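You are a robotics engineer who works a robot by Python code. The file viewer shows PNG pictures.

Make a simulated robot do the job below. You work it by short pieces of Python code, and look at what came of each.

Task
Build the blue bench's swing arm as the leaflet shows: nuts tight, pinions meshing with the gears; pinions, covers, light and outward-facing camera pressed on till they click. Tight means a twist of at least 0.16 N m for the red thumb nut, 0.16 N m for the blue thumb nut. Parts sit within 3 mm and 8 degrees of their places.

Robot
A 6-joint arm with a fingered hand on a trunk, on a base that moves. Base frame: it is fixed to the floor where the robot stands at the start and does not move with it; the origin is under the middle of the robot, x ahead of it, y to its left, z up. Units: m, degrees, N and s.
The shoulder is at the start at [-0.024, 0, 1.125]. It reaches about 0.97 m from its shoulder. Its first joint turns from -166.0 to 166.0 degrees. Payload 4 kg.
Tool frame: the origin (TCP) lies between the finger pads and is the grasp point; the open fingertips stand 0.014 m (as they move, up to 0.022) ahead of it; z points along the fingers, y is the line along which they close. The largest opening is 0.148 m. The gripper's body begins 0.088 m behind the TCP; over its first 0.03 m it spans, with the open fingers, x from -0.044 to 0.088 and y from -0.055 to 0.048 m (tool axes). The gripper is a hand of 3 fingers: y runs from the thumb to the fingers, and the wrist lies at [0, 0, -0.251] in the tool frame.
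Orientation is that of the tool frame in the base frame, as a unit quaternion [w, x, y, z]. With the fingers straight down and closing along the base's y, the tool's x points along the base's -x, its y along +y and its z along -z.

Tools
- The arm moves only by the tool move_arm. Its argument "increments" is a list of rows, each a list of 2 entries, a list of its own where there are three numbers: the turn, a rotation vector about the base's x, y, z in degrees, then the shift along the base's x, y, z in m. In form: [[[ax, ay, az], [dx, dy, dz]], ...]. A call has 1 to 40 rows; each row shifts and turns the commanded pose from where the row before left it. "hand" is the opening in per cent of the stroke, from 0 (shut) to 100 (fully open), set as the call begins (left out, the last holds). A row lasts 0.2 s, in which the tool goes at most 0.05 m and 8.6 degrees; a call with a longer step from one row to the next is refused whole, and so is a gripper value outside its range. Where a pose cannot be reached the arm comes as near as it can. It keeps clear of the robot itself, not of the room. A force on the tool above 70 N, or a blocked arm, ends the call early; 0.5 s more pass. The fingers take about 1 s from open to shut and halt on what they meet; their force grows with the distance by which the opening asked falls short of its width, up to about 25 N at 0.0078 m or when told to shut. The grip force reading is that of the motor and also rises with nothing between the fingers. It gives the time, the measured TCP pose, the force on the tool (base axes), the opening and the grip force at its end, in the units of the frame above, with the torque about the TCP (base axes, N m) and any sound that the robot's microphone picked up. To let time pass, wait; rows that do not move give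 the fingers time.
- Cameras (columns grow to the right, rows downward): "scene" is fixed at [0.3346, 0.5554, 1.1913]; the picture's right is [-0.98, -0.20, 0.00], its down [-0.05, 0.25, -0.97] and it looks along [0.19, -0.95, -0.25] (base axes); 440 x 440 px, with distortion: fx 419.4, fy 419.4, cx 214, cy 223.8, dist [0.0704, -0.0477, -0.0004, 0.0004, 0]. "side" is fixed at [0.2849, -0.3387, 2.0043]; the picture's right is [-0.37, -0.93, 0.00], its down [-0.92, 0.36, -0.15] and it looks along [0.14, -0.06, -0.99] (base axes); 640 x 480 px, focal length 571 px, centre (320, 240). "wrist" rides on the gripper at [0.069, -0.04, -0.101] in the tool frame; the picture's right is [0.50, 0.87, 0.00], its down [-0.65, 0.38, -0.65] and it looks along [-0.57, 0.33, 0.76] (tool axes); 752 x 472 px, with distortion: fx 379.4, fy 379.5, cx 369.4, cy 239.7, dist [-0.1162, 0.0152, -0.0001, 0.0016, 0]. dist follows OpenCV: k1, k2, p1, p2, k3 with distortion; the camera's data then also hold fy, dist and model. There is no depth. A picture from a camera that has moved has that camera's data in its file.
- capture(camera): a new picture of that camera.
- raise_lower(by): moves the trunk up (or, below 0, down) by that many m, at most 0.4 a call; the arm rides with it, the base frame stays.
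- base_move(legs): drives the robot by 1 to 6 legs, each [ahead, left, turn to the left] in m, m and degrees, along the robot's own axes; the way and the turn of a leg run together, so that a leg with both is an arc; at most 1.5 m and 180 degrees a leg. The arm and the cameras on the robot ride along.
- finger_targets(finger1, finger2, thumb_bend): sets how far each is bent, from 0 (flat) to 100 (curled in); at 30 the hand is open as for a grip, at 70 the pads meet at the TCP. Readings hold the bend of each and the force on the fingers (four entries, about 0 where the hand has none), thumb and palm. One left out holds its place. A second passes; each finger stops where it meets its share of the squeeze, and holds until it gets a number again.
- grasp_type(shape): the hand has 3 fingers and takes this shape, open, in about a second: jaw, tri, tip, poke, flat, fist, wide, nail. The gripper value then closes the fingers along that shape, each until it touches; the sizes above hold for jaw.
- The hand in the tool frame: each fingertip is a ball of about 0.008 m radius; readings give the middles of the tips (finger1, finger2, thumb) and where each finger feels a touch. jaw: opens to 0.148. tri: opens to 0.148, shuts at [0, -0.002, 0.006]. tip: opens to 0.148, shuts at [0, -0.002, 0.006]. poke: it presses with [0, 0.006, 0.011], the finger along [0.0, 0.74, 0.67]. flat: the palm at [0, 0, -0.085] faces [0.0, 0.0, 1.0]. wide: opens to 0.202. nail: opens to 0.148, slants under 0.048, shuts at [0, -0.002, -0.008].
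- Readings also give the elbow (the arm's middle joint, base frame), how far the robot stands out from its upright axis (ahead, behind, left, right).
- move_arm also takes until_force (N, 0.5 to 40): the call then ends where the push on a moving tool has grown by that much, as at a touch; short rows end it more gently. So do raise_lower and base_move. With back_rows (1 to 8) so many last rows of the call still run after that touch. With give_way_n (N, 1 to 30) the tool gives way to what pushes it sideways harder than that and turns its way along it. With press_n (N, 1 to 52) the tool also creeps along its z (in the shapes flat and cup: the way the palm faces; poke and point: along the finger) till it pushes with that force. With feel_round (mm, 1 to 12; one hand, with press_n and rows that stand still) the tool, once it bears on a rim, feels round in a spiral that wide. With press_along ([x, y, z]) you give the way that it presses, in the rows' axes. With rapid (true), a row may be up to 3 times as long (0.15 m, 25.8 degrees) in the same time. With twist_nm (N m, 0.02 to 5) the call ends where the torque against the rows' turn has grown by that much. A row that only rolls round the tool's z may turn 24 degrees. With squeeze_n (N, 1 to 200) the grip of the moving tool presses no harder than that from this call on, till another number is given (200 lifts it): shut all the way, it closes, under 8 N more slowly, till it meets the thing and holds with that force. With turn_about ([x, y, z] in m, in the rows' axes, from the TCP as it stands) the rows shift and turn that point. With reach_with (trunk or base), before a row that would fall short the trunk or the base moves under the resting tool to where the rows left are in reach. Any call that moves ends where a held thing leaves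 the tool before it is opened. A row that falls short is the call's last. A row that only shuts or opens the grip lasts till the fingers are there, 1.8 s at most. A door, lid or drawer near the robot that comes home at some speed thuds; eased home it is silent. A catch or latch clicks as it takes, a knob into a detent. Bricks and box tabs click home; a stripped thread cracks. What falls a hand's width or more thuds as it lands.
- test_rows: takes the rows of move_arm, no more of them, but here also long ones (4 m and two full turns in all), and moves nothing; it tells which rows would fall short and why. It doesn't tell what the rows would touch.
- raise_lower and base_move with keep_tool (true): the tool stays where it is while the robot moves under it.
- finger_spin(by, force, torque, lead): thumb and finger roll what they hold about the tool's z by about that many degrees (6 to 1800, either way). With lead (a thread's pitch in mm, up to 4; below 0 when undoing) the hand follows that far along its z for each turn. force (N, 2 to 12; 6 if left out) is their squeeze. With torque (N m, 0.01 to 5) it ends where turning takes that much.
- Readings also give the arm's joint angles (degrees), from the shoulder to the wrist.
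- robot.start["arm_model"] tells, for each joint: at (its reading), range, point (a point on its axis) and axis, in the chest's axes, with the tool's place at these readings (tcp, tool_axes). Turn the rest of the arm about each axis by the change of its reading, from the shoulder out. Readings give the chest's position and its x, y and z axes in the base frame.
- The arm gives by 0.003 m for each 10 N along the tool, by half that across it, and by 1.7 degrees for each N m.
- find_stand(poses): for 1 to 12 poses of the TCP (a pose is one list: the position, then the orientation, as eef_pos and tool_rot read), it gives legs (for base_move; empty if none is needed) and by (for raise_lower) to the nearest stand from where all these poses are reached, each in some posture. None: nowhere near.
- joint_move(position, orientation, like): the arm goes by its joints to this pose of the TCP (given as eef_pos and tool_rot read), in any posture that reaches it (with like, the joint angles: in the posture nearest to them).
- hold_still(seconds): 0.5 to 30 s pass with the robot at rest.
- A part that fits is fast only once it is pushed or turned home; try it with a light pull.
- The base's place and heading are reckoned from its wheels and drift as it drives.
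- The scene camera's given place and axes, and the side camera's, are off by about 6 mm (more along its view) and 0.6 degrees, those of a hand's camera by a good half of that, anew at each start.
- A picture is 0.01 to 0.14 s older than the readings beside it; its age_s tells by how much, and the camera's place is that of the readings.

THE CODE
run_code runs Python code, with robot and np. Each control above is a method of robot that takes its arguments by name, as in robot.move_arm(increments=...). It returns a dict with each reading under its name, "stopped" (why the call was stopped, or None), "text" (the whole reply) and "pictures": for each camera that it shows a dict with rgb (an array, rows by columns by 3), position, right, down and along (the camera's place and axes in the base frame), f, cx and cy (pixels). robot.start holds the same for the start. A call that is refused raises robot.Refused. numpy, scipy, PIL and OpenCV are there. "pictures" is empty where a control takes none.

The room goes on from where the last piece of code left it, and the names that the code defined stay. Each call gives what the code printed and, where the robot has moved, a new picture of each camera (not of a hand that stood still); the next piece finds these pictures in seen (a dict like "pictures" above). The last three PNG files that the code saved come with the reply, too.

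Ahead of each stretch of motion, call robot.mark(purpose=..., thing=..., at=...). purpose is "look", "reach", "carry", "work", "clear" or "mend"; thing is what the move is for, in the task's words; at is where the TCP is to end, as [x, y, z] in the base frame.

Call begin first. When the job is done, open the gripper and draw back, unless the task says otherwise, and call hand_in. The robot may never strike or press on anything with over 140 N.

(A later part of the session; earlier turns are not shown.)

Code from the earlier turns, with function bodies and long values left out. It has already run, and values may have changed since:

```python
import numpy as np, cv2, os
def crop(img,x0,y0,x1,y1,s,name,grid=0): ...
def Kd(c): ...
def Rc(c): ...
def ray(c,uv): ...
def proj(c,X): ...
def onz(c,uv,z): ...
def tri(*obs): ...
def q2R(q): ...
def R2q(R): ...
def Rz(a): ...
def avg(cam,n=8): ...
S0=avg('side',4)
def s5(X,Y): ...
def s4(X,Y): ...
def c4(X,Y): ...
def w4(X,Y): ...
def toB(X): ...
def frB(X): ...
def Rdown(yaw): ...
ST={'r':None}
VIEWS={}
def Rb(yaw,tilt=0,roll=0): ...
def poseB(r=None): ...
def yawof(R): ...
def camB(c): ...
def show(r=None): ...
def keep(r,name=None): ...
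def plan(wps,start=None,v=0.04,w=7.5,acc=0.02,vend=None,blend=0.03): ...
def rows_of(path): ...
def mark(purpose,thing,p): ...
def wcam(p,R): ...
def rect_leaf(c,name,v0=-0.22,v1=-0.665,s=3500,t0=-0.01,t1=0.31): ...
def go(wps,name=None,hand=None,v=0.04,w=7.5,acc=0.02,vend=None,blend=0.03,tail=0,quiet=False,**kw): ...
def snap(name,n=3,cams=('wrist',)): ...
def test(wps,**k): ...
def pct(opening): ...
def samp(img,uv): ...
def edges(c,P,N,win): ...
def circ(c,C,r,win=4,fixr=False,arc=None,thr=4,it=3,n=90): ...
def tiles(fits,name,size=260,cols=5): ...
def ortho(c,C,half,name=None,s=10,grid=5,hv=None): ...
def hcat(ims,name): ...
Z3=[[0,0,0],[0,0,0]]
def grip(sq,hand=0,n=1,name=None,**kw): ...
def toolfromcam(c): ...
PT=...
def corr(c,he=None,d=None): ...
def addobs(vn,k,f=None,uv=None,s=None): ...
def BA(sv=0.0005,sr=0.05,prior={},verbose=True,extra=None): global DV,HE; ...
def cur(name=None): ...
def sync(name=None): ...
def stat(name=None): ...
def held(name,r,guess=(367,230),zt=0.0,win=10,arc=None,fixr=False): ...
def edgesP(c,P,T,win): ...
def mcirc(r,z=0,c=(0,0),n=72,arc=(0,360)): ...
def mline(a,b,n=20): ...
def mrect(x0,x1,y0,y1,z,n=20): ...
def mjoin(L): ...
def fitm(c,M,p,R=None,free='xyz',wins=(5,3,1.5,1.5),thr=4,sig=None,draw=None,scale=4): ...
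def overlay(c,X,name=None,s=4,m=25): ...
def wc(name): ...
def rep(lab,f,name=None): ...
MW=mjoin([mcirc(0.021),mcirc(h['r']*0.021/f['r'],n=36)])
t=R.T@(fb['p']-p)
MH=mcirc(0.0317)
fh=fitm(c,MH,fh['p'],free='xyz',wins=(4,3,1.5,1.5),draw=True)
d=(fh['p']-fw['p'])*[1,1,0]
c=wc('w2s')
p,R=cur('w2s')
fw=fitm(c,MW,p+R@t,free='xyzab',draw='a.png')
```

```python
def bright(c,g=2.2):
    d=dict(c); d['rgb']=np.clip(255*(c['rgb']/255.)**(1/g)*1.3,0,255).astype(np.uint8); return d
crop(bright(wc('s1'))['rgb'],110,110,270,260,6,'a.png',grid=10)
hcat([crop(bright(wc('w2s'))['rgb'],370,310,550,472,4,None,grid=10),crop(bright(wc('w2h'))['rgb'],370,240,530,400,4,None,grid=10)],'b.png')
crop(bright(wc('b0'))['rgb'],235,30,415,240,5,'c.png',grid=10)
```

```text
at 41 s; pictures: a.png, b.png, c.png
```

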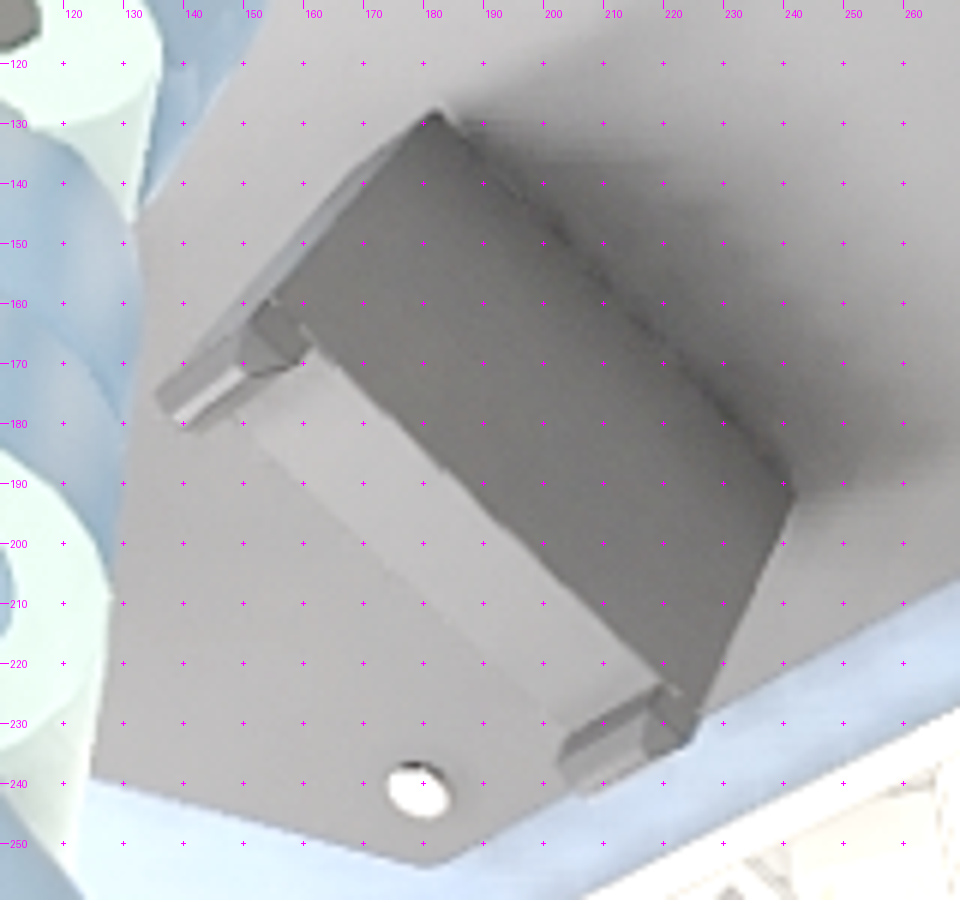

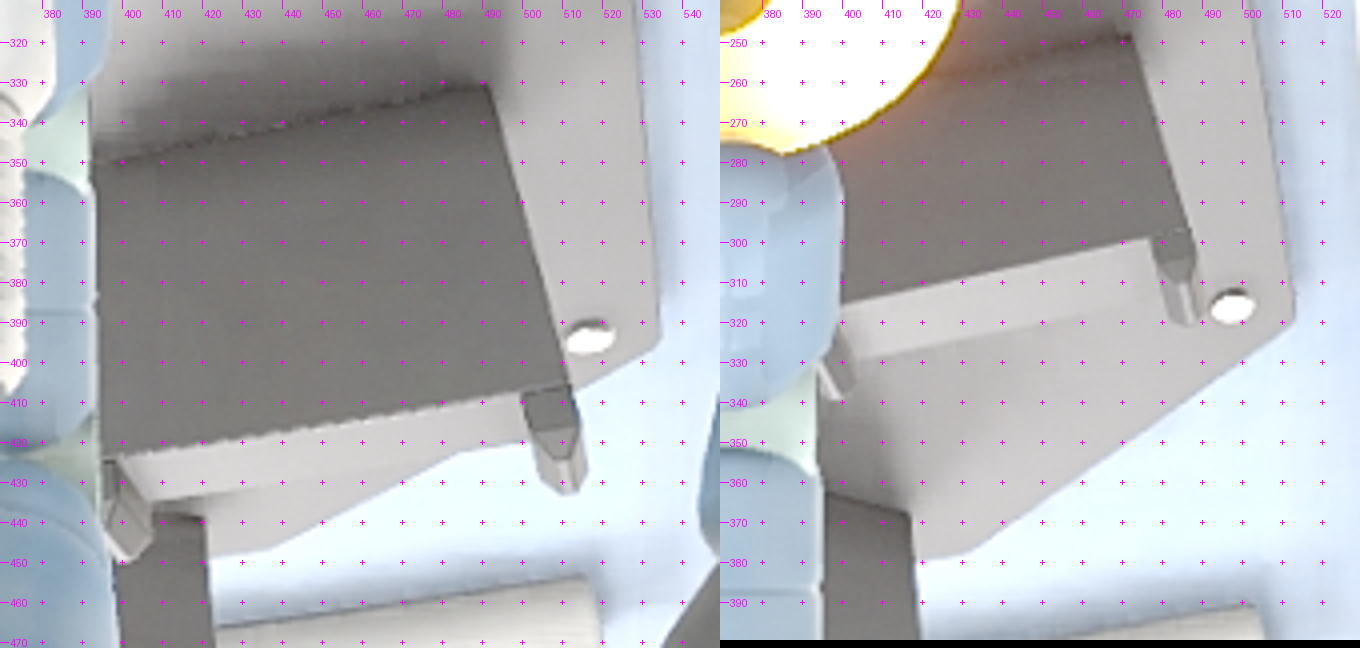

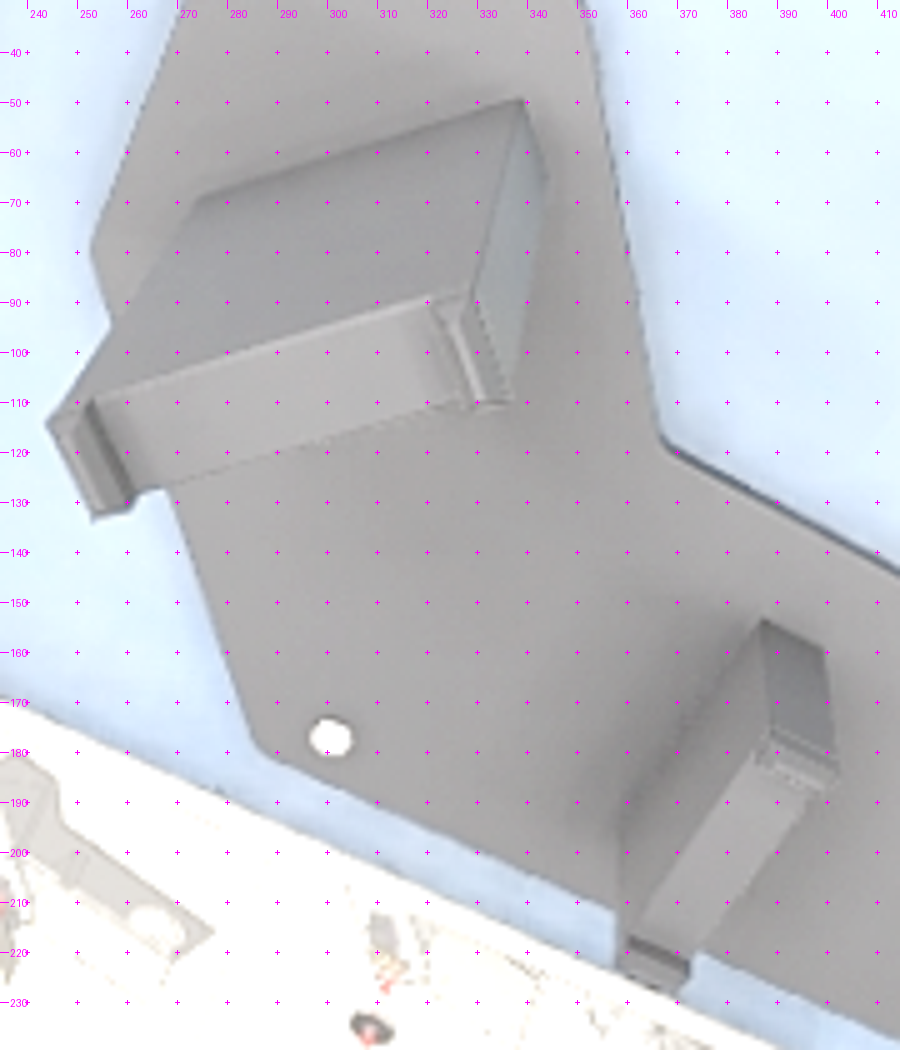

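```python
s1,ws,wh,b0=wc('s1'),wc('w2s'),wc('w2h'),wc('b0')
print('far lip inner base, near face',tri((s1,(220.5,223.5)),(ws,(500,408)),(wh,(477.5,298.5))))
print('base far corner',tri((s1,(241.5,191.5)),(ws,(491,330)),(wh,(472,248))))
print('far lip top far',tri((s1,(207,241)),(ws,(512,433)),(wh,(486,320.5))))
print('screw',tri((s1,(179.3,241.3)),(ws,(517,394.5)),(wh,(497.5,316.5)),(b0,(300.7,177.2))))
for z in (0.8775,):
    print('near lip inner base',onz(s1,(162,166.5),z),'outer',onz(s1,(155,159),z),'far side',onz(s1,(147.5,178),z),onz(s1,(203,231),z))
    print('b0',onz(b0,(386,181),z),onz(b0,(362,216),z),onz(b0,(373.5,220),z))
ortho(bright(s1),[0.607,-0.31,0.8775],0.05,'a.png',s=8)
ortho(bright(b0),[0.505,-0.445,0.9425],0.06,'b.png',s=8)
print(onz(b0,(338.5,49.5),0.8265),onz(b0,(273.5,70),0.8265),onz(b0,(343.5,66),0.8265))
```

```text
far lip inner base, near face (array([ 0.6373, -0.2972,  0.8765]), [array([0.5, 1.2]), array([-0.3, -1.4]), array([-1.2,  0.7])])
base far corner (array([ 0.6436, -0.2994,  0.8235]), [array([0.4, 1.5]), array([-0.6, -1.4]), array([-1.1,  0.6])])
far lip top far (array([ 0.6402, -0.3107,  0.8863]), [array([0.5, 1.1]), array([-1.3, -1. ]), array([-0.3,  0.3])])
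screw (array([ 0.6537, -0.3911,  0.8274]), [array([0.5, 1.2]), array([-1., -1.]), array([-1. ,  0.2]), array([-0.3,  0.3])])
near lip inner base [ 0.5775 -0.2963  0.8775] outer [ 0.5708 -0.296   0.8775] far side [ 0.5781 -0.313   0.8775] [ 0.6341 -0.3135  0.8775]
b0 [ 0.5793 -0.3138  0.8775] [ 0.6345 -0.3129  0.8775] [ 0.6329 -0.2981  0.8775]
[ 0.4957 -0.4196  0.8265] [ 0.5471 -0.4697  0.8265] [ 0.5078 -0.4073  0.8265]
at 41 s; pictures: a.png, b.png
```

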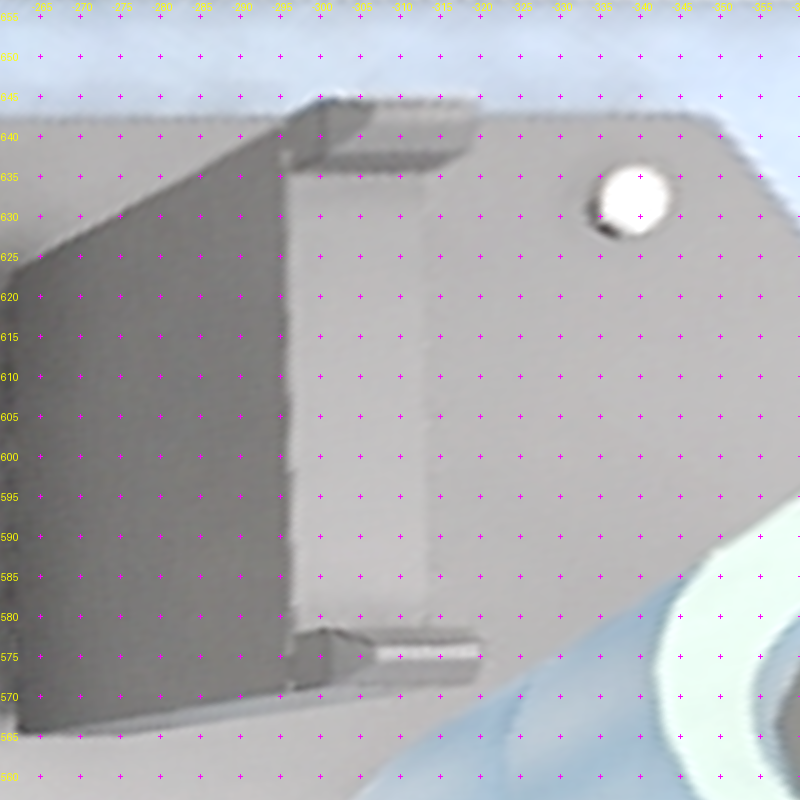

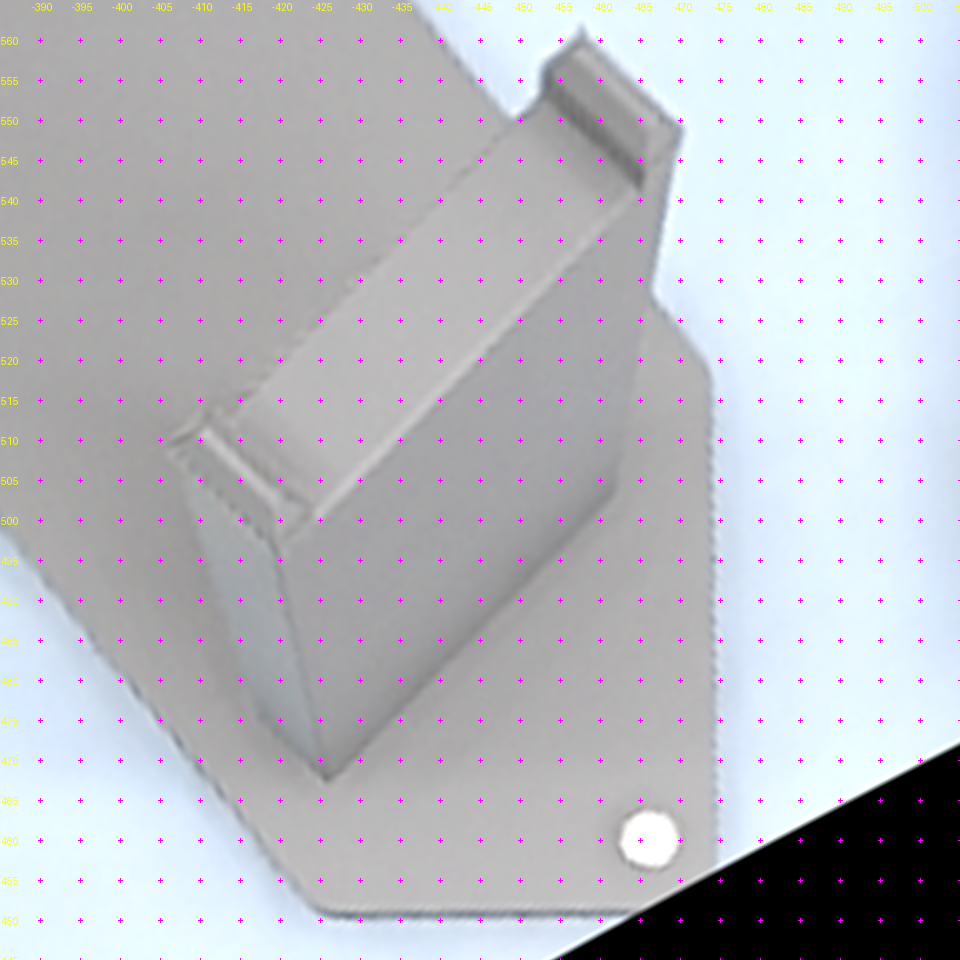

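```python
p,R=sync()
LK=np.array([0.6495,-0.0234,0.8325]); LY=90.5
e=Rz(LY)
gp=LK+e@[0.130,-0.009,0]
print(gp)
mark('clear','brass washer',[p[0],p[1],0.96])
r=go([([p[0],p[1],p[2]+0.003],None)],hand=pct(0.052),v=0.003,acc=0.004,vend=0.003,quiet=True)
mark('reach','long link',[gp[0],gp[1],0.835])
r=go([([p[0],p[1],0.965],Rb(-139)),([gp[0],gp[1],0.965],Rb(-89.5))])
r=keep(robot.grasp_type(shape='jaw')); show()
snap('k1',3,('wrist','scene')); stat()
crop(VIEWS['k1']['scene']['rgb'],190,210,290,300,8,'a.png')
```

```text
[0.6574 0.1067 0.8325]
t 44.8 p [0.6567 0.1085 0.965 ] yaw -89.7 z [-0.002  0.001 -1.   ] F [ 0.4  0.4 -0.5] M [0.04 0.02 0.  ] open 0.0512 gf 0.1 stop None
   ff [0.0, 0.0, 0.1, 0.0, 0.0, 0.1] tips [[0.0293, 0.017, -0.0064], [-0.0293, 0.0174, -0.005], [-0.0001, -0.0334, -0.0065]] q [-19.2, 17.6, 0.0, 113.7, -3.6, 41.7, 21.4]
   > joints allow a turn about the tool's z of: [150.0, -190.0]
   read-cmd mm [-0.7  1.8  0. ]
t 45.7 p [0.6565 0.1087 0.9652] yaw -89.7 z [-0.001  0.003 -1.   ] F [ 0.1  0.4 -0.3] M [-0.01  0.03 -0.02] open 0.1379 gf 0.1 stop None
   ff [0.0, 0.0, 0.1, 0.0, 0.1, 0.0] tips [[0.0691, 0.04, 0.0062], [-0.0688, 0.0402, 0.0062], [0.0002, -0.0796, 0.0063]] q [-19.2, 17.6, 0.0, 113.8, -3.5, 41.6, 21.4]
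   cam-pose [0.6574 0.1092 0.9644] yaw -89.80 z [-0.0026  0.0022 -1.    ]
at 46 s; pictures: scene, wrist, side, a.png
```

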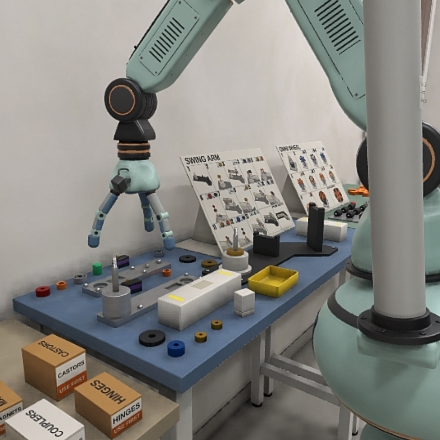

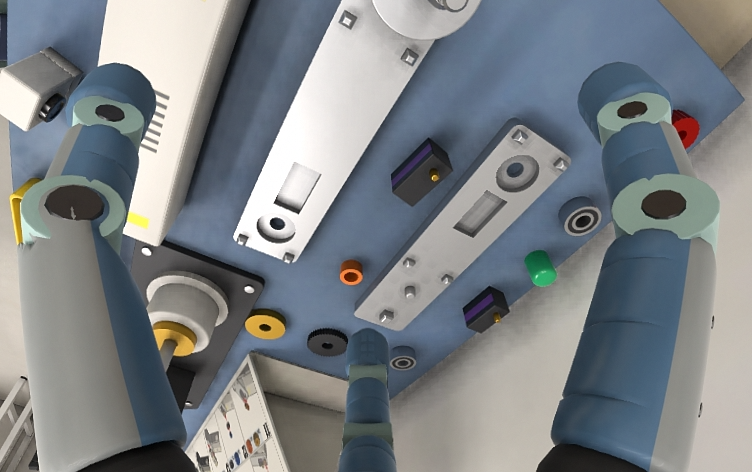

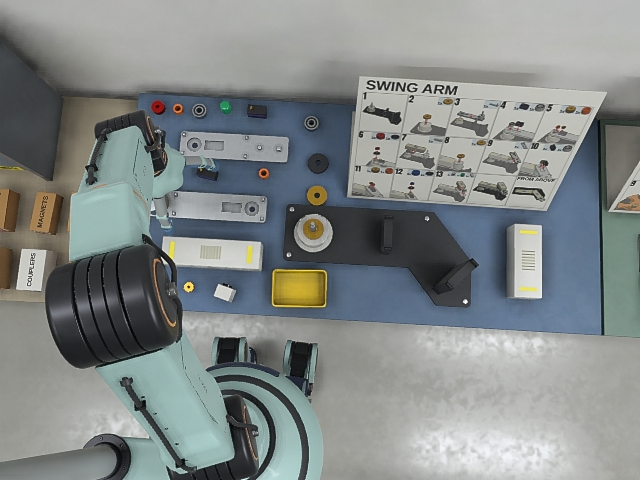

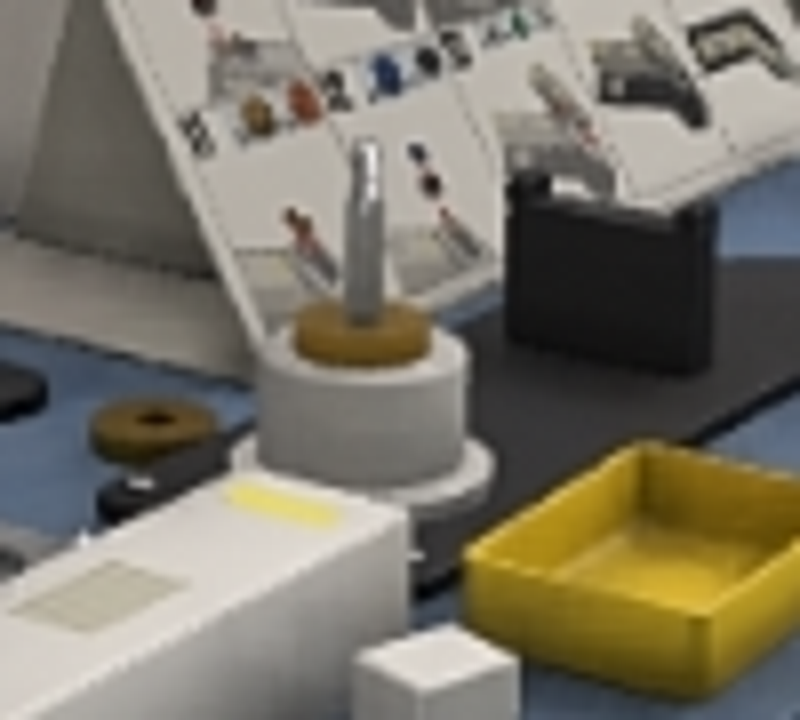

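```python
def mlink(xe,x1=None):
    x1=x1 or xe
    return mjoin([mline((-0.024,0.028,0),(x1,0.028,0),50),mline((-0.024,-0.028,0),(x1,-0.028,0),50),mline((-0.030,-0.021,0),(-0.030,0.021,0),14),mcirc(0.0154,n=40),mrect(0.0218,0.0630,-0.0105,0.0105,0,12)])
ML=mlink(0.23,0.175)
c=wc('k1')
f=fitm(c,ML,LK,Rz(LY),free='xyzc',wins=(4,2,1.5,1.5),draw='a.png',scale=4); rep('link',f)
f2=fitm(wc('w1h'),ML,LK,Rz(LY),free='xyzc',wins=(4,2,1.5,1.5)); rep('link',f2)
FL=f
ortho(c,[0.648,0.08,0.8325],0.04,'b.png',s=5,hv=0.15,grid=10)
X,res=tri((c,(451,-2)),(camB(S0),s5(153,528))); print(X,res)
```

```text
link p [ 0.6483 -0.0214  0.8313] yaw 90.29 n [0. 0. 1.] q 0.99 rms 0.18
   link p [ 0.6493 -0.0233  0.833 ] yaw 90.50 n [0. 0. 1.] q 0.49 rms 0.26
[0.6476 0.1772 0.9253] [array([-3.9, -2.8]), array([ 0. , -0.8])]
at 46 s; pictures: a.png, b.png
```

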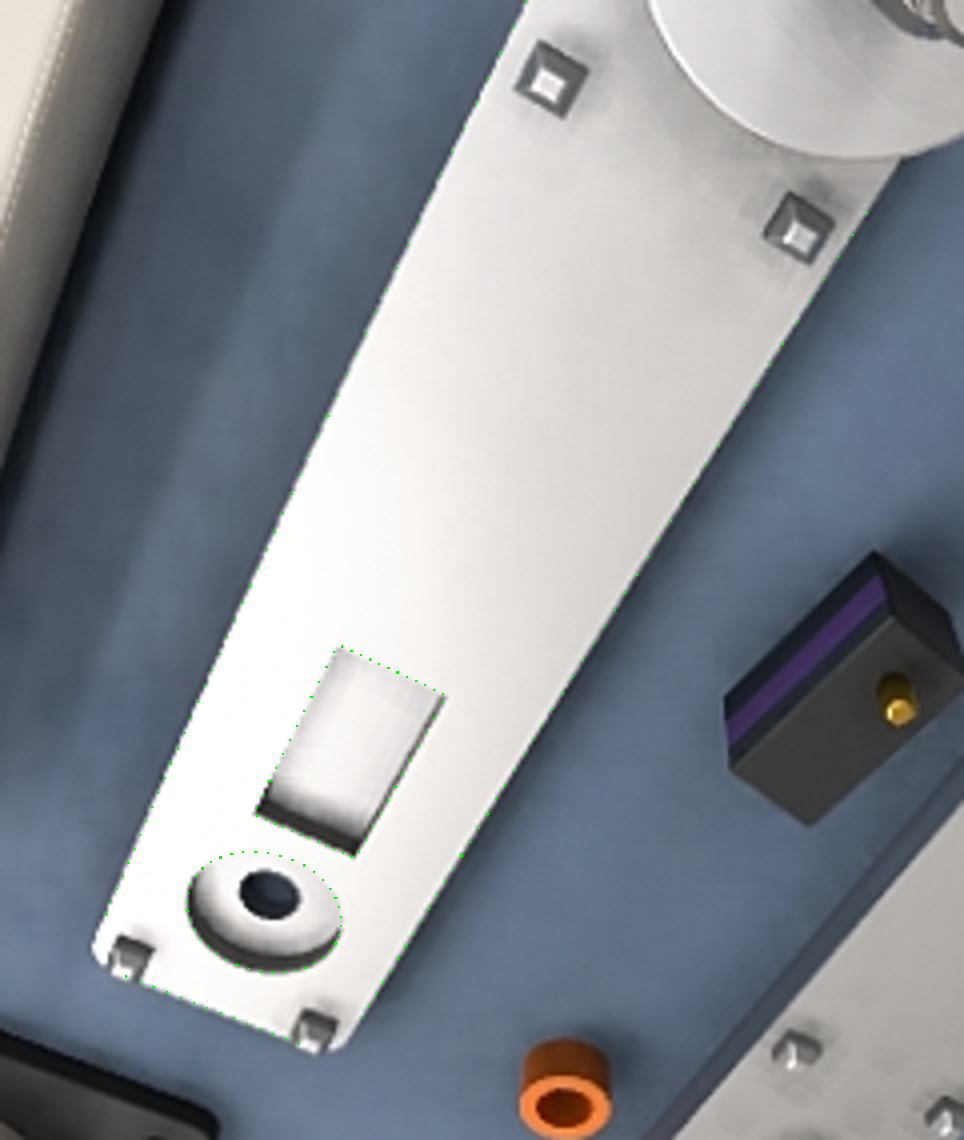

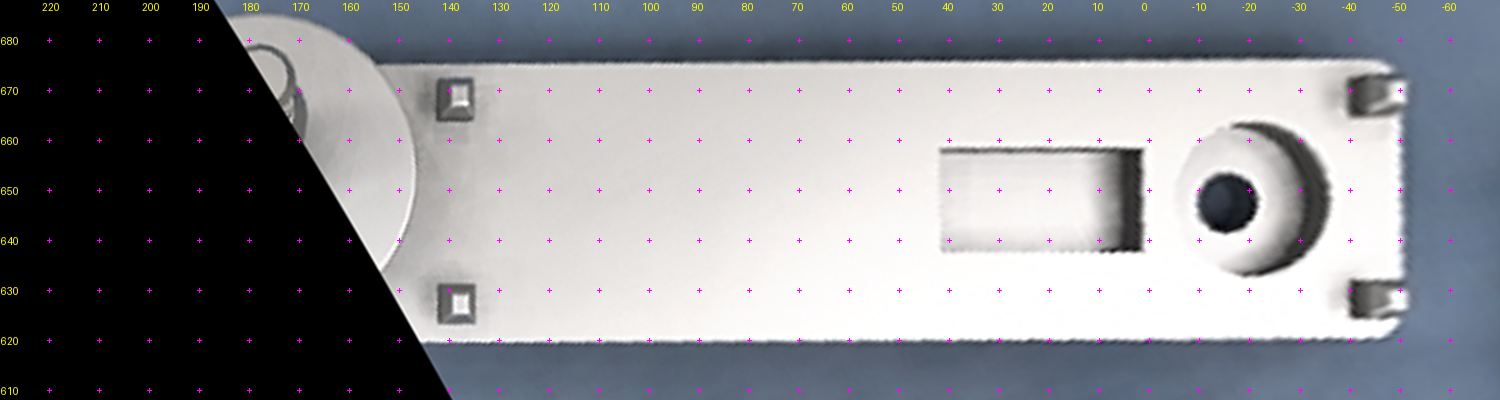

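```python
def bias():
    "reached minus commanded, as last seen"
    return cur()[0]-ST['cmd'][0]
e=FL['R']; gp=FL['p']+e@[0.129,-0.011,0]; print(gp)
sync(); Rt=Rb(-89.7)
mark('reach','long link',[gp[0],gp[1],0.834])
r=go([([gp[0],gp[1],0.93],Rt),([gp[0],gp[1],0.864],Rt)],'k2',hand=pct(0.102),vend=0.006); stat()
f=fitm(wc('k2'),ML,FL['p'],FL['R'],free='xyzc',wins=(4,2,1.5,1.5),draw='a.png',scale=3); rep('link',f,'k2')
snap('k2f',2,('scene',)); crop(VIEWS['k2f']['scene']['rgb'],70,190,190,330,7,'b.png')
```

```text
[0.6586 0.1077 0.8313]
t 47.4 p [0.6587 0.1047 0.8635] yaw -89.5 z [-0.002  0.001 -1.   ] F [ 0.5  0.7 -0.2] M [ 0.02 -0.    0.01] open 0.1001 gf 0.2 stop None
   ff [0.1, 0.0, 0.0, 0.1, 0.0, 0.0] tips [[0.0492, 0.0286, 0.0069], [-0.0501, 0.0288, 0.0067], [-0.0001, -0.0596, 0.006]] q [-18.3, 29.5, 0.0, 115.7, -5.2, 27.6, 22.3]
   > joints allow a turn about the tool's z of: [150.0, -190.0]
   read-cmd mm [ 0.  -3.  -0.5]
   cam-pose [0.6592 0.1065 0.8633] yaw -89.45 z [ 0.0013  0.0013 -1.    ]
   link p [ 0.6491 -0.0211  0.8315] yaw 90.32 n [0. 0. 1.] q 0.97 rms 0.19 tool mm [-127.6   -11.28   31.6 ]
at 47 s; pictures: scene, wrist, side, a.png, b.png
```

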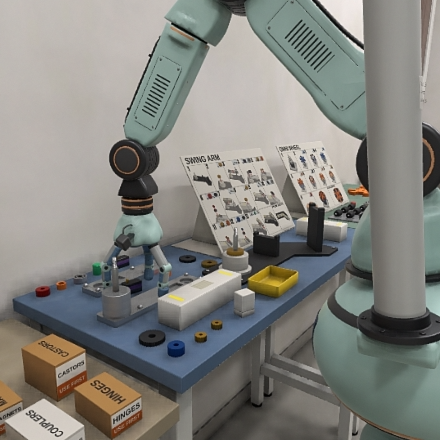

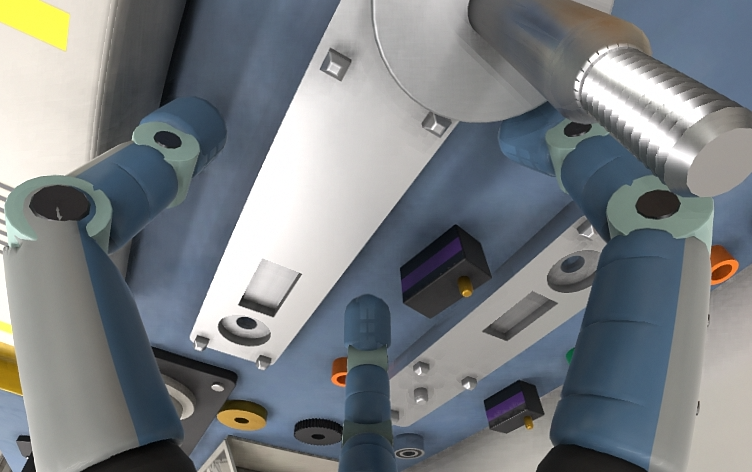

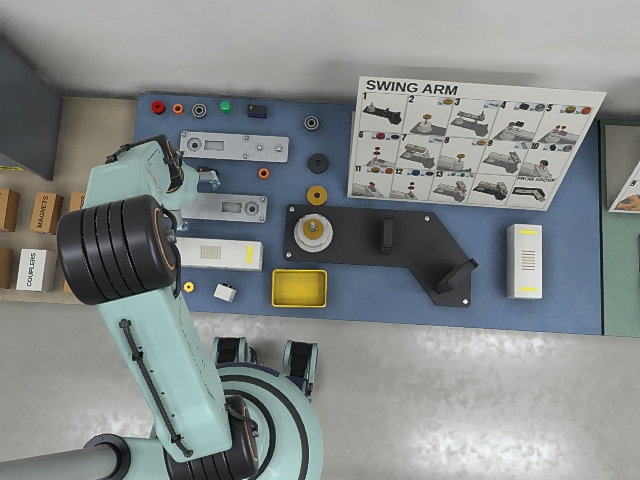

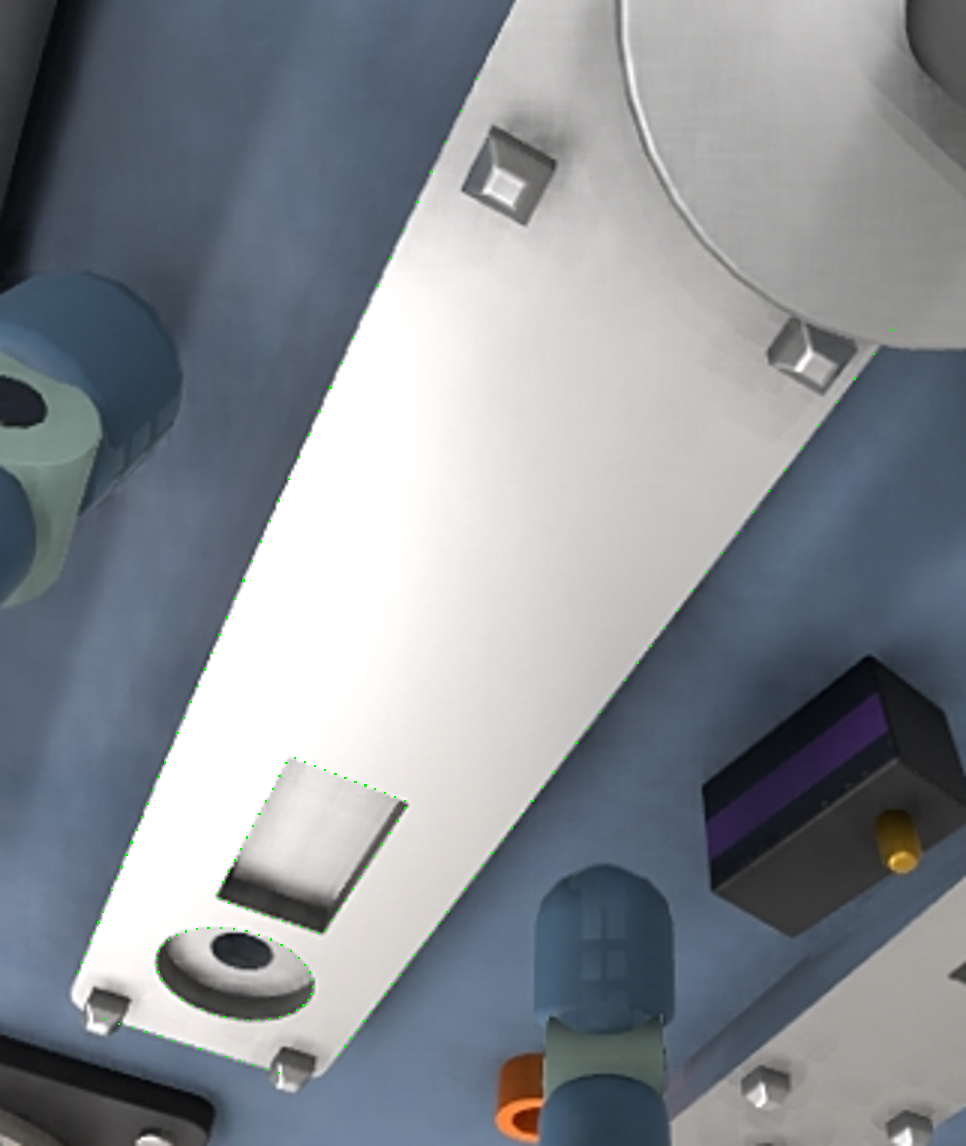

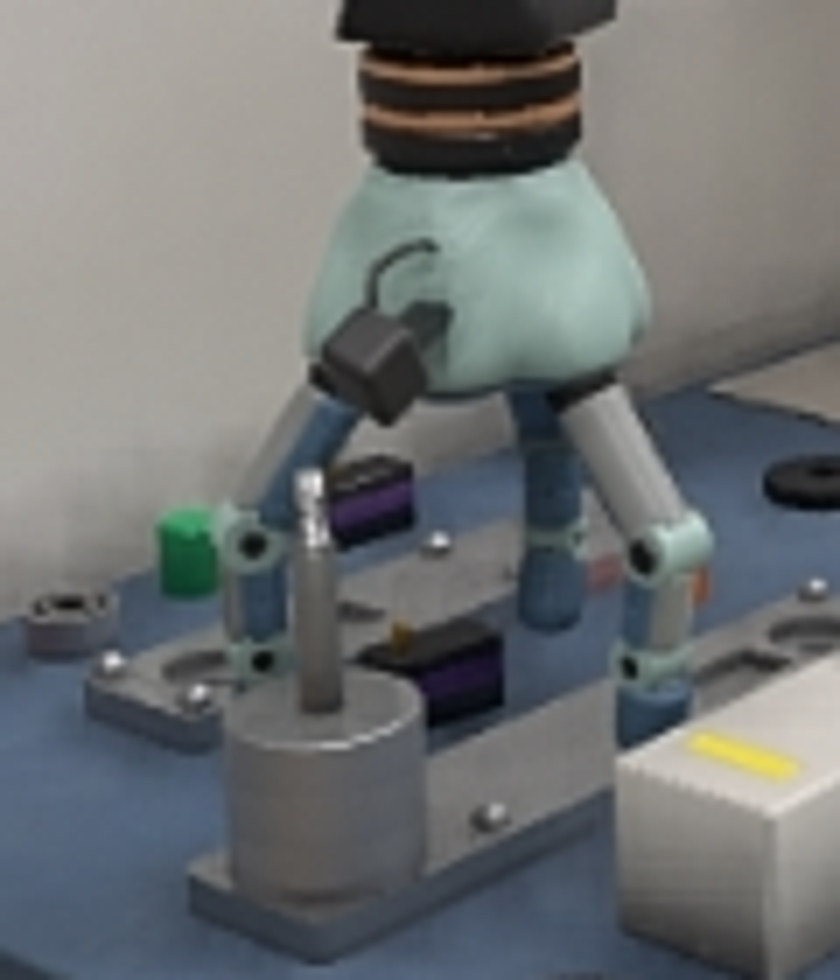

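```python
p=ST['cmd'][0]+[0,0.001,0]
r=go([([p[0],p[1],0.8365],None)],v=0.005,acc=0.005,vend=0.002,until_force=4); stat()
if not r['stopped']:
    r=keep(robot.move_arm(increments=[Z3]*4,press_n=6)); show(); stat()
    if toB(r['wrist_force'])[2]>2: r=grip(200,n=2,name='k3'); stat()
```

```text
t 49.3 p [0.66   0.1057 0.8373] yaw -89.5 z [ 0.001  0.002 -1.   ] F [ 0.3 -0.2 -0.2] M [-0.02 -0.01 -0.03] open 0.1021 gf 0.0 stop None
   ff [0.1, 0.1, 0.0, 0.1, 0.1, 0.0] tips [[0.0516, 0.0292, 0.0062], [-0.0509, 0.0293, 0.0056], [-0.0001, -0.0596, 0.006]] q [-18.3, 33.2, 0.0, 115.2, -5.7, 24.5, 22.9]
   > joints allow a turn about the tool's z of: [150.0, -190.0]
   read-cmd mm [ 1.3 -3.   0.8]
   cam-pose [0.6601 0.1065 0.836 ] yaw -89.37 z [-0.0001  0.0011 -1.    ]
t 50.3 p [0.659  0.1064 0.8348] yaw -89.4 z [ 0.004  0.002 -1.   ] F [-0.3 -0.5  4.1] M [ 0.02 -0.16 -0.01] open 0.1013 gf 0.1 stop None
   ff [2.9, 2.3, 0.1, 0.0, 0.1, 0.0] tips [[0.0516, 0.0292, 0.0062], [-0.0509, 0.0293, 0.0056], [-0.0001, -0.0596, 0.006]] q [-18.3, 33.4, 0.0, 115.3, -6.0, 23.9, 23.2]
   > mean force: [-0.13, -0.2, 3.51]
   > touch: [[0.0527, 0.031, 0.0154], [-0.054, 0.0294, 0.015], -]
   > joints allow a turn about the tool's z of: [150.0, -190.0]
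   cam-pose [0.6584 0.1074 0.8345] yaw -89.45 z [ 0.0062  0.0012 -1.    ]
t 51.6 p [0.6583 0.108  0.8334] yaw -89.4 z [ 0.004  0.002 -1.   ] F [1.8 0.5 4.5] M [ 0.02 -0.14 -0.02] open 0.0896 gf 0.1 stop None
   ff [2.5, 2.1, 0.0, 0.1, 0.0, 0.0] tips [[0.0425, 0.0245, 0.0055], [-0.0432, 0.025, 0.0052], [0.0, -0.0576, 0.0057]] q [-18.3, 33.4, 0.0, 115.2, -6.0, 23.9, 23.2]
   > mean force: [0.41, -0.18, 4.39]
   > touch: [[0.0439, 0.0239, 0.0139], [-0.0448, 0.0224, 0.0142], -]
   > joints allow a turn about the tool's z of: [150.0, -190.0]
   cam-pose [0.6612 0.1072 0.8345] yaw -89.42 z [ 0.0062  0.0042 -1.    ]
at 52 s; pictures: scene, wrist, side
```

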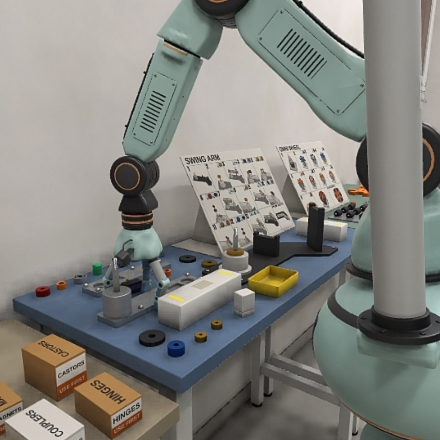

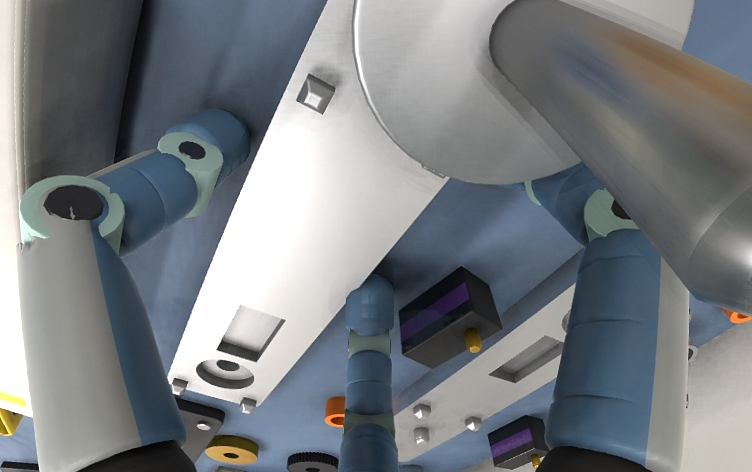

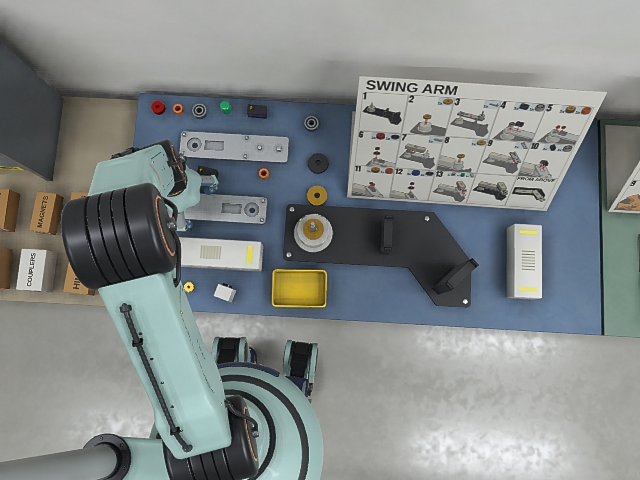

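```python
r=keep(robot.move_arm(increments=[Z3]*5,hand=0)); show(); print(r['bend']); stat(); snap('k3')
```

```text
t 53.9 p [0.6588 0.1079 0.833 ] yaw -89.5 z [ 0.  0. -1.] F [2.5 0.3 4. ] M [ 0.01  0.   -0.02] open 0.0624 gf 25.0 stop None
   ff [17.3, 18.0, 0.0, 0.1, 32.4, 0.0] tips [[0.0183, 0.0156, 0.002], [-0.0161, 0.0154, 0.0013], [0.0005, -0.0491, 0.006]] q [-18.2, 33.6, 0.0, 115.0, -5.6, 24.3, 22.8]
   > mean force: [1.91, -0.6, 3.29]
   > touch: [[0.0176, 0.0113, 0.0025], [-0.0158, 0.0114, 0.0031], [-0.0004, -0.045, 0.0056]]
   > joints allow a turn about the tool's z of: [150.0, -190.0]
[63.0, 64.0, 47.0]
   cam-pose [0.6601 0.1066 0.8342] yaw -89.49 z [ 0.0014  0.0008 -1.    ]
at 54 s; pictures: scene, wrist, side
```

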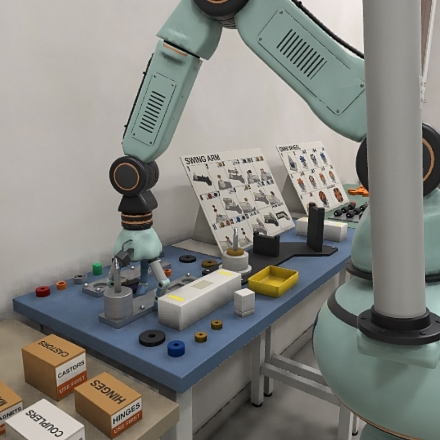

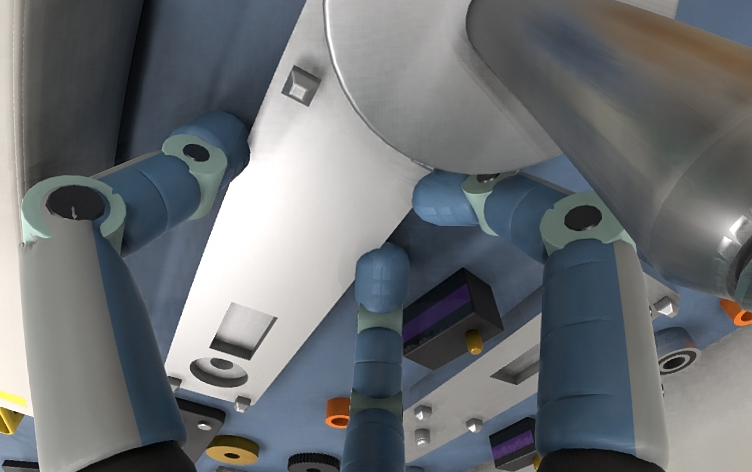

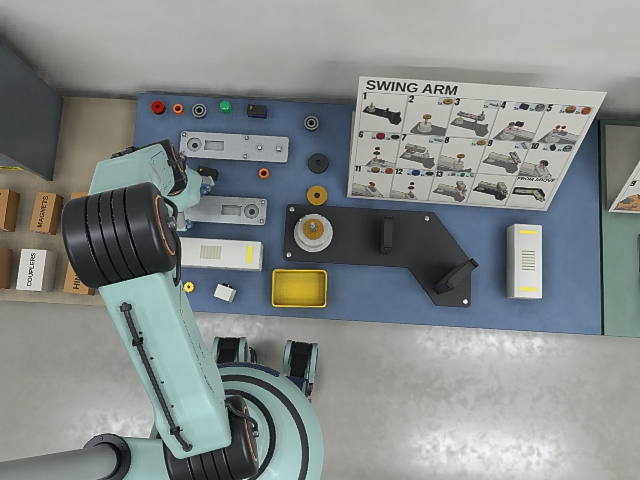

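```python
f=fitm(wc('k3'),ML,FL['p']+[-0.004,0,0],FL['R'],free='xyzabc',wins=(8,4,2,1.5,1.5)); rep('link',f,'k3')
p,R=sync()
mark('mend','long link',p+[-0.008,0,0])
r=go([(p+[-0.008,0.0005,0.0],None)],hand=pct(0.094),v=0.002,acc=0.002,vend=0.002,tail=1); stat()
r=keep(robot.move_arm(increments=[Z3]*3,press_n=8)); show()
r=keep(robot.finger_targets(finger1=50,finger2=50,thumb_bend=70)); show(); print(r['bend']); stat(); snap('k4')
f=fitm(wc('k4'),ML,f['p'],f['R'],free='xyzabc',wins=(8,4,2,1.5,1.5)); rep('link',f,'k4')
```

```text
link p [ 0.643  -0.0225  0.8317] yaw 90.41 n [-0.003  0.     1.   ] q 0.92 rms 0.18 tool mm [-128.89  -18.25    2.36]
t 55.6 p [0.6507 0.1073 0.8338] yaw -89.4 z [-0.006  0.002 -1.   ] F [2.  0.  4.2] M [0.01 0.34 0.02] open 0.0788 gf 13.0 stop None
   ff [9.0, 8.7, 0.0, 0.1, 21.4, 0.1] tips [[0.0241, 0.0202, 0.0024], [-0.0245, 0.02, 0.0034], [0.0, -0.0462, 0.0045]] q [-18.6, 33.1, 0.0, 116.3, -5.8, 23.8, 23.3]
   > touch: [[0.0234, 0.0147, 0.0029], [-0.0246, 0.0154, 0.0025], [-0.0001, -0.0425, 0.007]]
   > joints allow a turn about the tool's z of: [150.0, -190.0]
   read-cmd mm [-1.4  0.3 -0.4]
   cam-pose [0.6525 0.1077 0.8333] yaw -89.45 z [-0.0051 -0.0003 -1.    ]
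t 57.2 p [0.6514 0.107  0.8343] yaw -89.5 z [ 0.009 -0.001 -1.   ] F [0.5 0.4 1.4] M [-0.03 -0.03  0.02] open 0.0965 gf 0.1 stop stopped in row 3: the held thing left the tool; the commanded pose is now the measured one
   ff [0.2, 0.9, 0.0, 0.1, 0.0, 0.0] tips [[0.0499, 0.0294, 0.0064], [-0.0503, 0.0285, 0.0062], [0.0001, -0.0546, 0.0065]] q [-18.7, 32.6, 0.0, 117.1, -6.6, 22.7, 24.2]
   > mean force: [0.12, 0.08, 8.13]
   > touch: [-, [-0.0529, 0.0283, 0.0155], -]
   > joints allow a turn about the tool's z of: [150.0, -190.0]
   > stopped in row 3: the held thing left the tool; the commanded pose is now the measured one
t 58.5 p [0.6528 0.1066 0.8392] yaw -89.6 z [-0.01  -0.001 -1.   ] F [ 2.8 -1.6 15.4] M [-0.08  0.78 -0.01] open 0.0626 gf 15.0 stop None
   ff [5.4, 4.0, 0.0, 0.1, 21.0, 0.1] tips [[0.0387, 0.022, 0.0061], [-0.0369, 0.0219, 0.0065], [-0.0003, -0.0447, 0.0121]] q [-18.5, 32.6, 0.0, 115.9, -5.1, 25.1, 22.6]
   > mean force: [-0.82, -0.5, 9.61]
   > touch: [[0.0383, 0.0157, 0.007], [-0.0373, 0.0153, 0.0071], [-0.0002, -0.0459, 0.0168]]
[51.0, 51.0, 59.0]
   cam-pose [0.6535 0.1071 0.8391] yaw -89.40 z [-0.0131  0.001  -0.9999]
   link p [ 0.6415 -0.0219  0.8314] yaw 90.42 n [-0.001 -0.001  1.   ] q 0.89 rms 0.20 tool mm [-128.84  -13.35    7.77]
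at 59 s; pictures: scene, wrist, side
```

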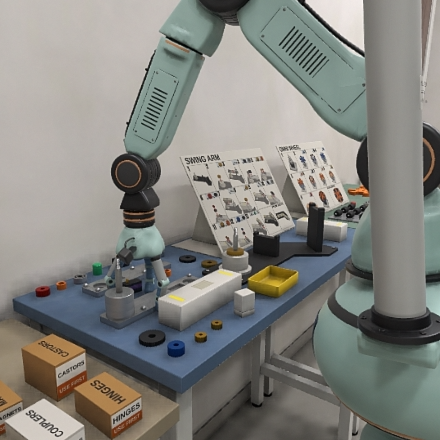

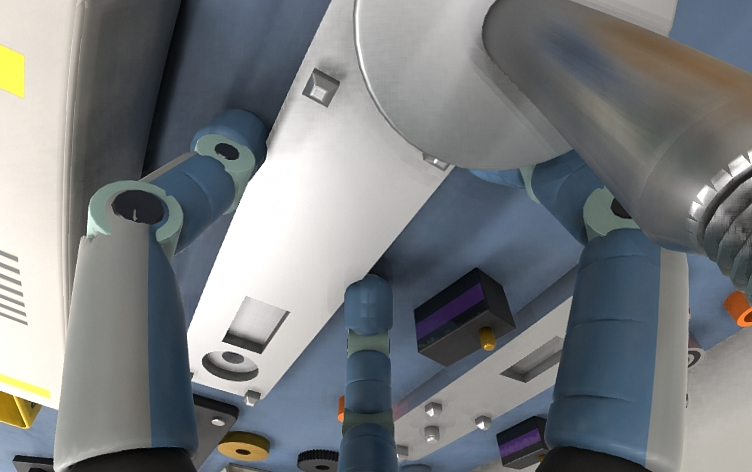

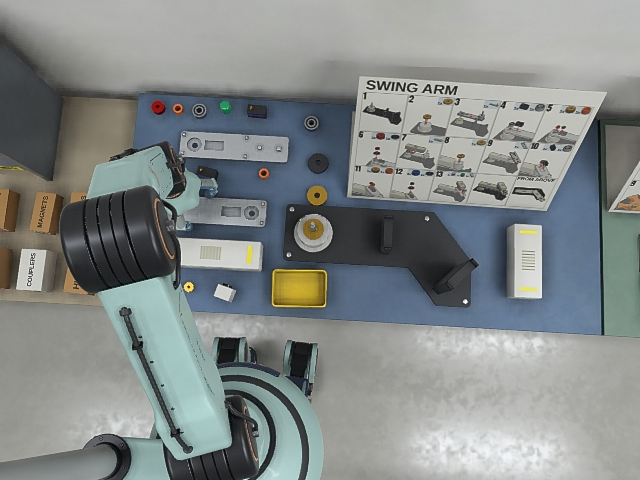

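```python
mark('mend','long link',[0.653,0.107,0.833])
r=keep(robot.move_arm(increments=[Z3]*1,hand=pct(0.094))); show(); print(r['bend'])
for i in range(3):
    if r['gripper_force']<1 and r['opening']>0.09: break
    r=keep(robot.move_arm(increments=[Z3]*3)); show(); print(r['bend'])
stat()
r=keep(robot.move_arm(increments=[Z3]*4,press_n=8)); show(); stat()
r=keep(robot.move_arm(increments=[Z3]*5,hand=pct(0.068))); show(); print(r['bend']); stat(); snap('k5')
f=fitm(wc('k5'),ML,f['p'],f['R'],free='xyzabc',wins=(8,4,2,1.5,1.5)); rep('link',f,'k5')
```

```text
t 59.2 p [0.6517 0.1073 0.8379] yaw -89.3 z [-0.008  0.003 -1.   ] F [ 2.  -0.8  7.7] M [-0.01  0.34  0.01] open 0.0636 gf 0.1 stop None
   ff [0.0, 0.0, 0.1, 0.0, 6.8, 0.0] tips [[0.0439, 0.0251, 0.0055], [-0.041, 0.0249, 0.0057], [0.0003, -0.0471, 0.0101]] q [-18.5, 32.6, 0.0, 116.2, -5.4, 24.5, 22.8]
   > mean force: [1.5, -2.36, 13.33]
   > touch: [-, -, [-0.0003, -0.0519, 0.0182]]
   > joints allow a turn about the tool's z of: [150.0, -190.0]
[48.0, 48.0, 55.0]
t 60.3 p [0.6511 0.1057 0.8342] yaw -89.6 z [ 0.006  0.001 -1.   ] F [-0.3  0.3  0.1] M [-0.   -0.02  0.  ] open 0.0975 gf 15.4 stop None
   ff [0.1, 0.0, 0.1, 0.1, 0.1, 0.0] tips [[0.0481, 0.027, 0.0051], [-0.0507, 0.0291, 0.0056], [-0.0004, -0.0558, 0.0067]] q [-18.6, 32.7, 0.0, 117.0, -6.4, 22.8, 24.0]
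   > mean force: [0.22, 0.01, 1.21]
   > joints allow a turn about the tool's z of: [150.0, -190.0]
[45.0, 43.0, 43.0]
t 61.4 p [0.6513 0.1056 0.8342] yaw -89.6 z [ 0.007  0.    -1.   ] F [-0.2 -0.2  0.5] M [-0.03  0.02 -0.03] open 0.0978 gf 0.1 stop None
   ff [0.2, 0.5, 0.0, 0.0, 0.0, 0.0] tips [[0.0477, 0.0281, 0.0054], [-0.052, 0.0294, 0.0064], [-0.0002, -0.0544, 0.0057]] q [-18.7, 32.7, 0.0, 117.0, -6.6, 22.8, 24.2]
   > mean force: [-0.11, 0.4, 0.84]
   > touch: [-, [-0.056, 0.0277, 0.0157], -]
   > joints allow a turn about the tool's z of: [150.0, -190.0]
[44.0, 42.0, 44.0]
   cam-pose [0.6524 0.1063 0.8338] yaw -89.58 z [ 0.0091 -0.0004 -1.    ]
t 62.7 p [0.6524 0.1059 0.8343] yaw -89.3 z [ 0.011 -0.002 -1.   ] F [ 0.3 -0.9  7.9] M [-0.03 -0.07  0.07] open 0.0953 gf 0.1 stop None
   ff [2.9, 3.5, 0.1, 0.0, 1.7, 0.0] tips [[0.0475, 0.0272, 0.0057], [-0.0476, 0.0263, 0.0062], [-0.0002, -0.0544, 0.0057]] q [-18.7, 32.7, 0.0, 117.0, -6.9, 22.5, 24.3]
   > mean force: [-0.15, -0.44, 7.22]
   > touch: [[0.0506, 0.0269, 0.0155], [-0.0509, 0.0264, 0.0146], [-0.0002, -0.0599, 0.014]]
   > joints allow a turn about the tool's z of: [150.0, -190.0]
   cam-pose [0.6524 0.1059 0.8337] yaw -89.35 z [ 0.0122  0.0024 -0.9999]
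t 64.2 p [0.6523 0.1062 0.8341] yaw -89.4 z [ 0.001  0.002 -1.   ] F [ 1.6 -0.   8.1] M [-0.04  0.3   0.02] open 0.0654 gf 3.5 stop None
   ff [6.2, 6.2, 0.0, 0.0, 18.3, 0.0] tips [[0.0261, 0.02, 0.0053], [-0.025, 0.0199, 0.0043], [-0.0005, -0.0471, 0.0055]] q [-18.5, 33.0, 0.0, 116.5, -5.9, 23.4, 23.4]
   > mean force: [-0.18, -0.53, 7.89]
   > touch: [[0.0266, 0.0145, 0.0057], [-0.0251, 0.0135, 0.0033], [0.0006, -0.0448, 0.0076]]
   > joints allow a turn about the tool's z of: [150.0, -190.0]
[57.0, 58.0, 49.0]
   cam-pose [0.6527 0.107  0.8337] yaw -89.36 z [ 0.0008  0.0015 -1.    ]
   link p [ 0.6394 -0.0221  0.831 ] yaw 90.70 n [-0.001 -0.001  1.   ] q 0.95 rms 0.20 tool mm [-128.96  -14.72    2.49]
at 64 s; pictures: scene, wrist, side
```

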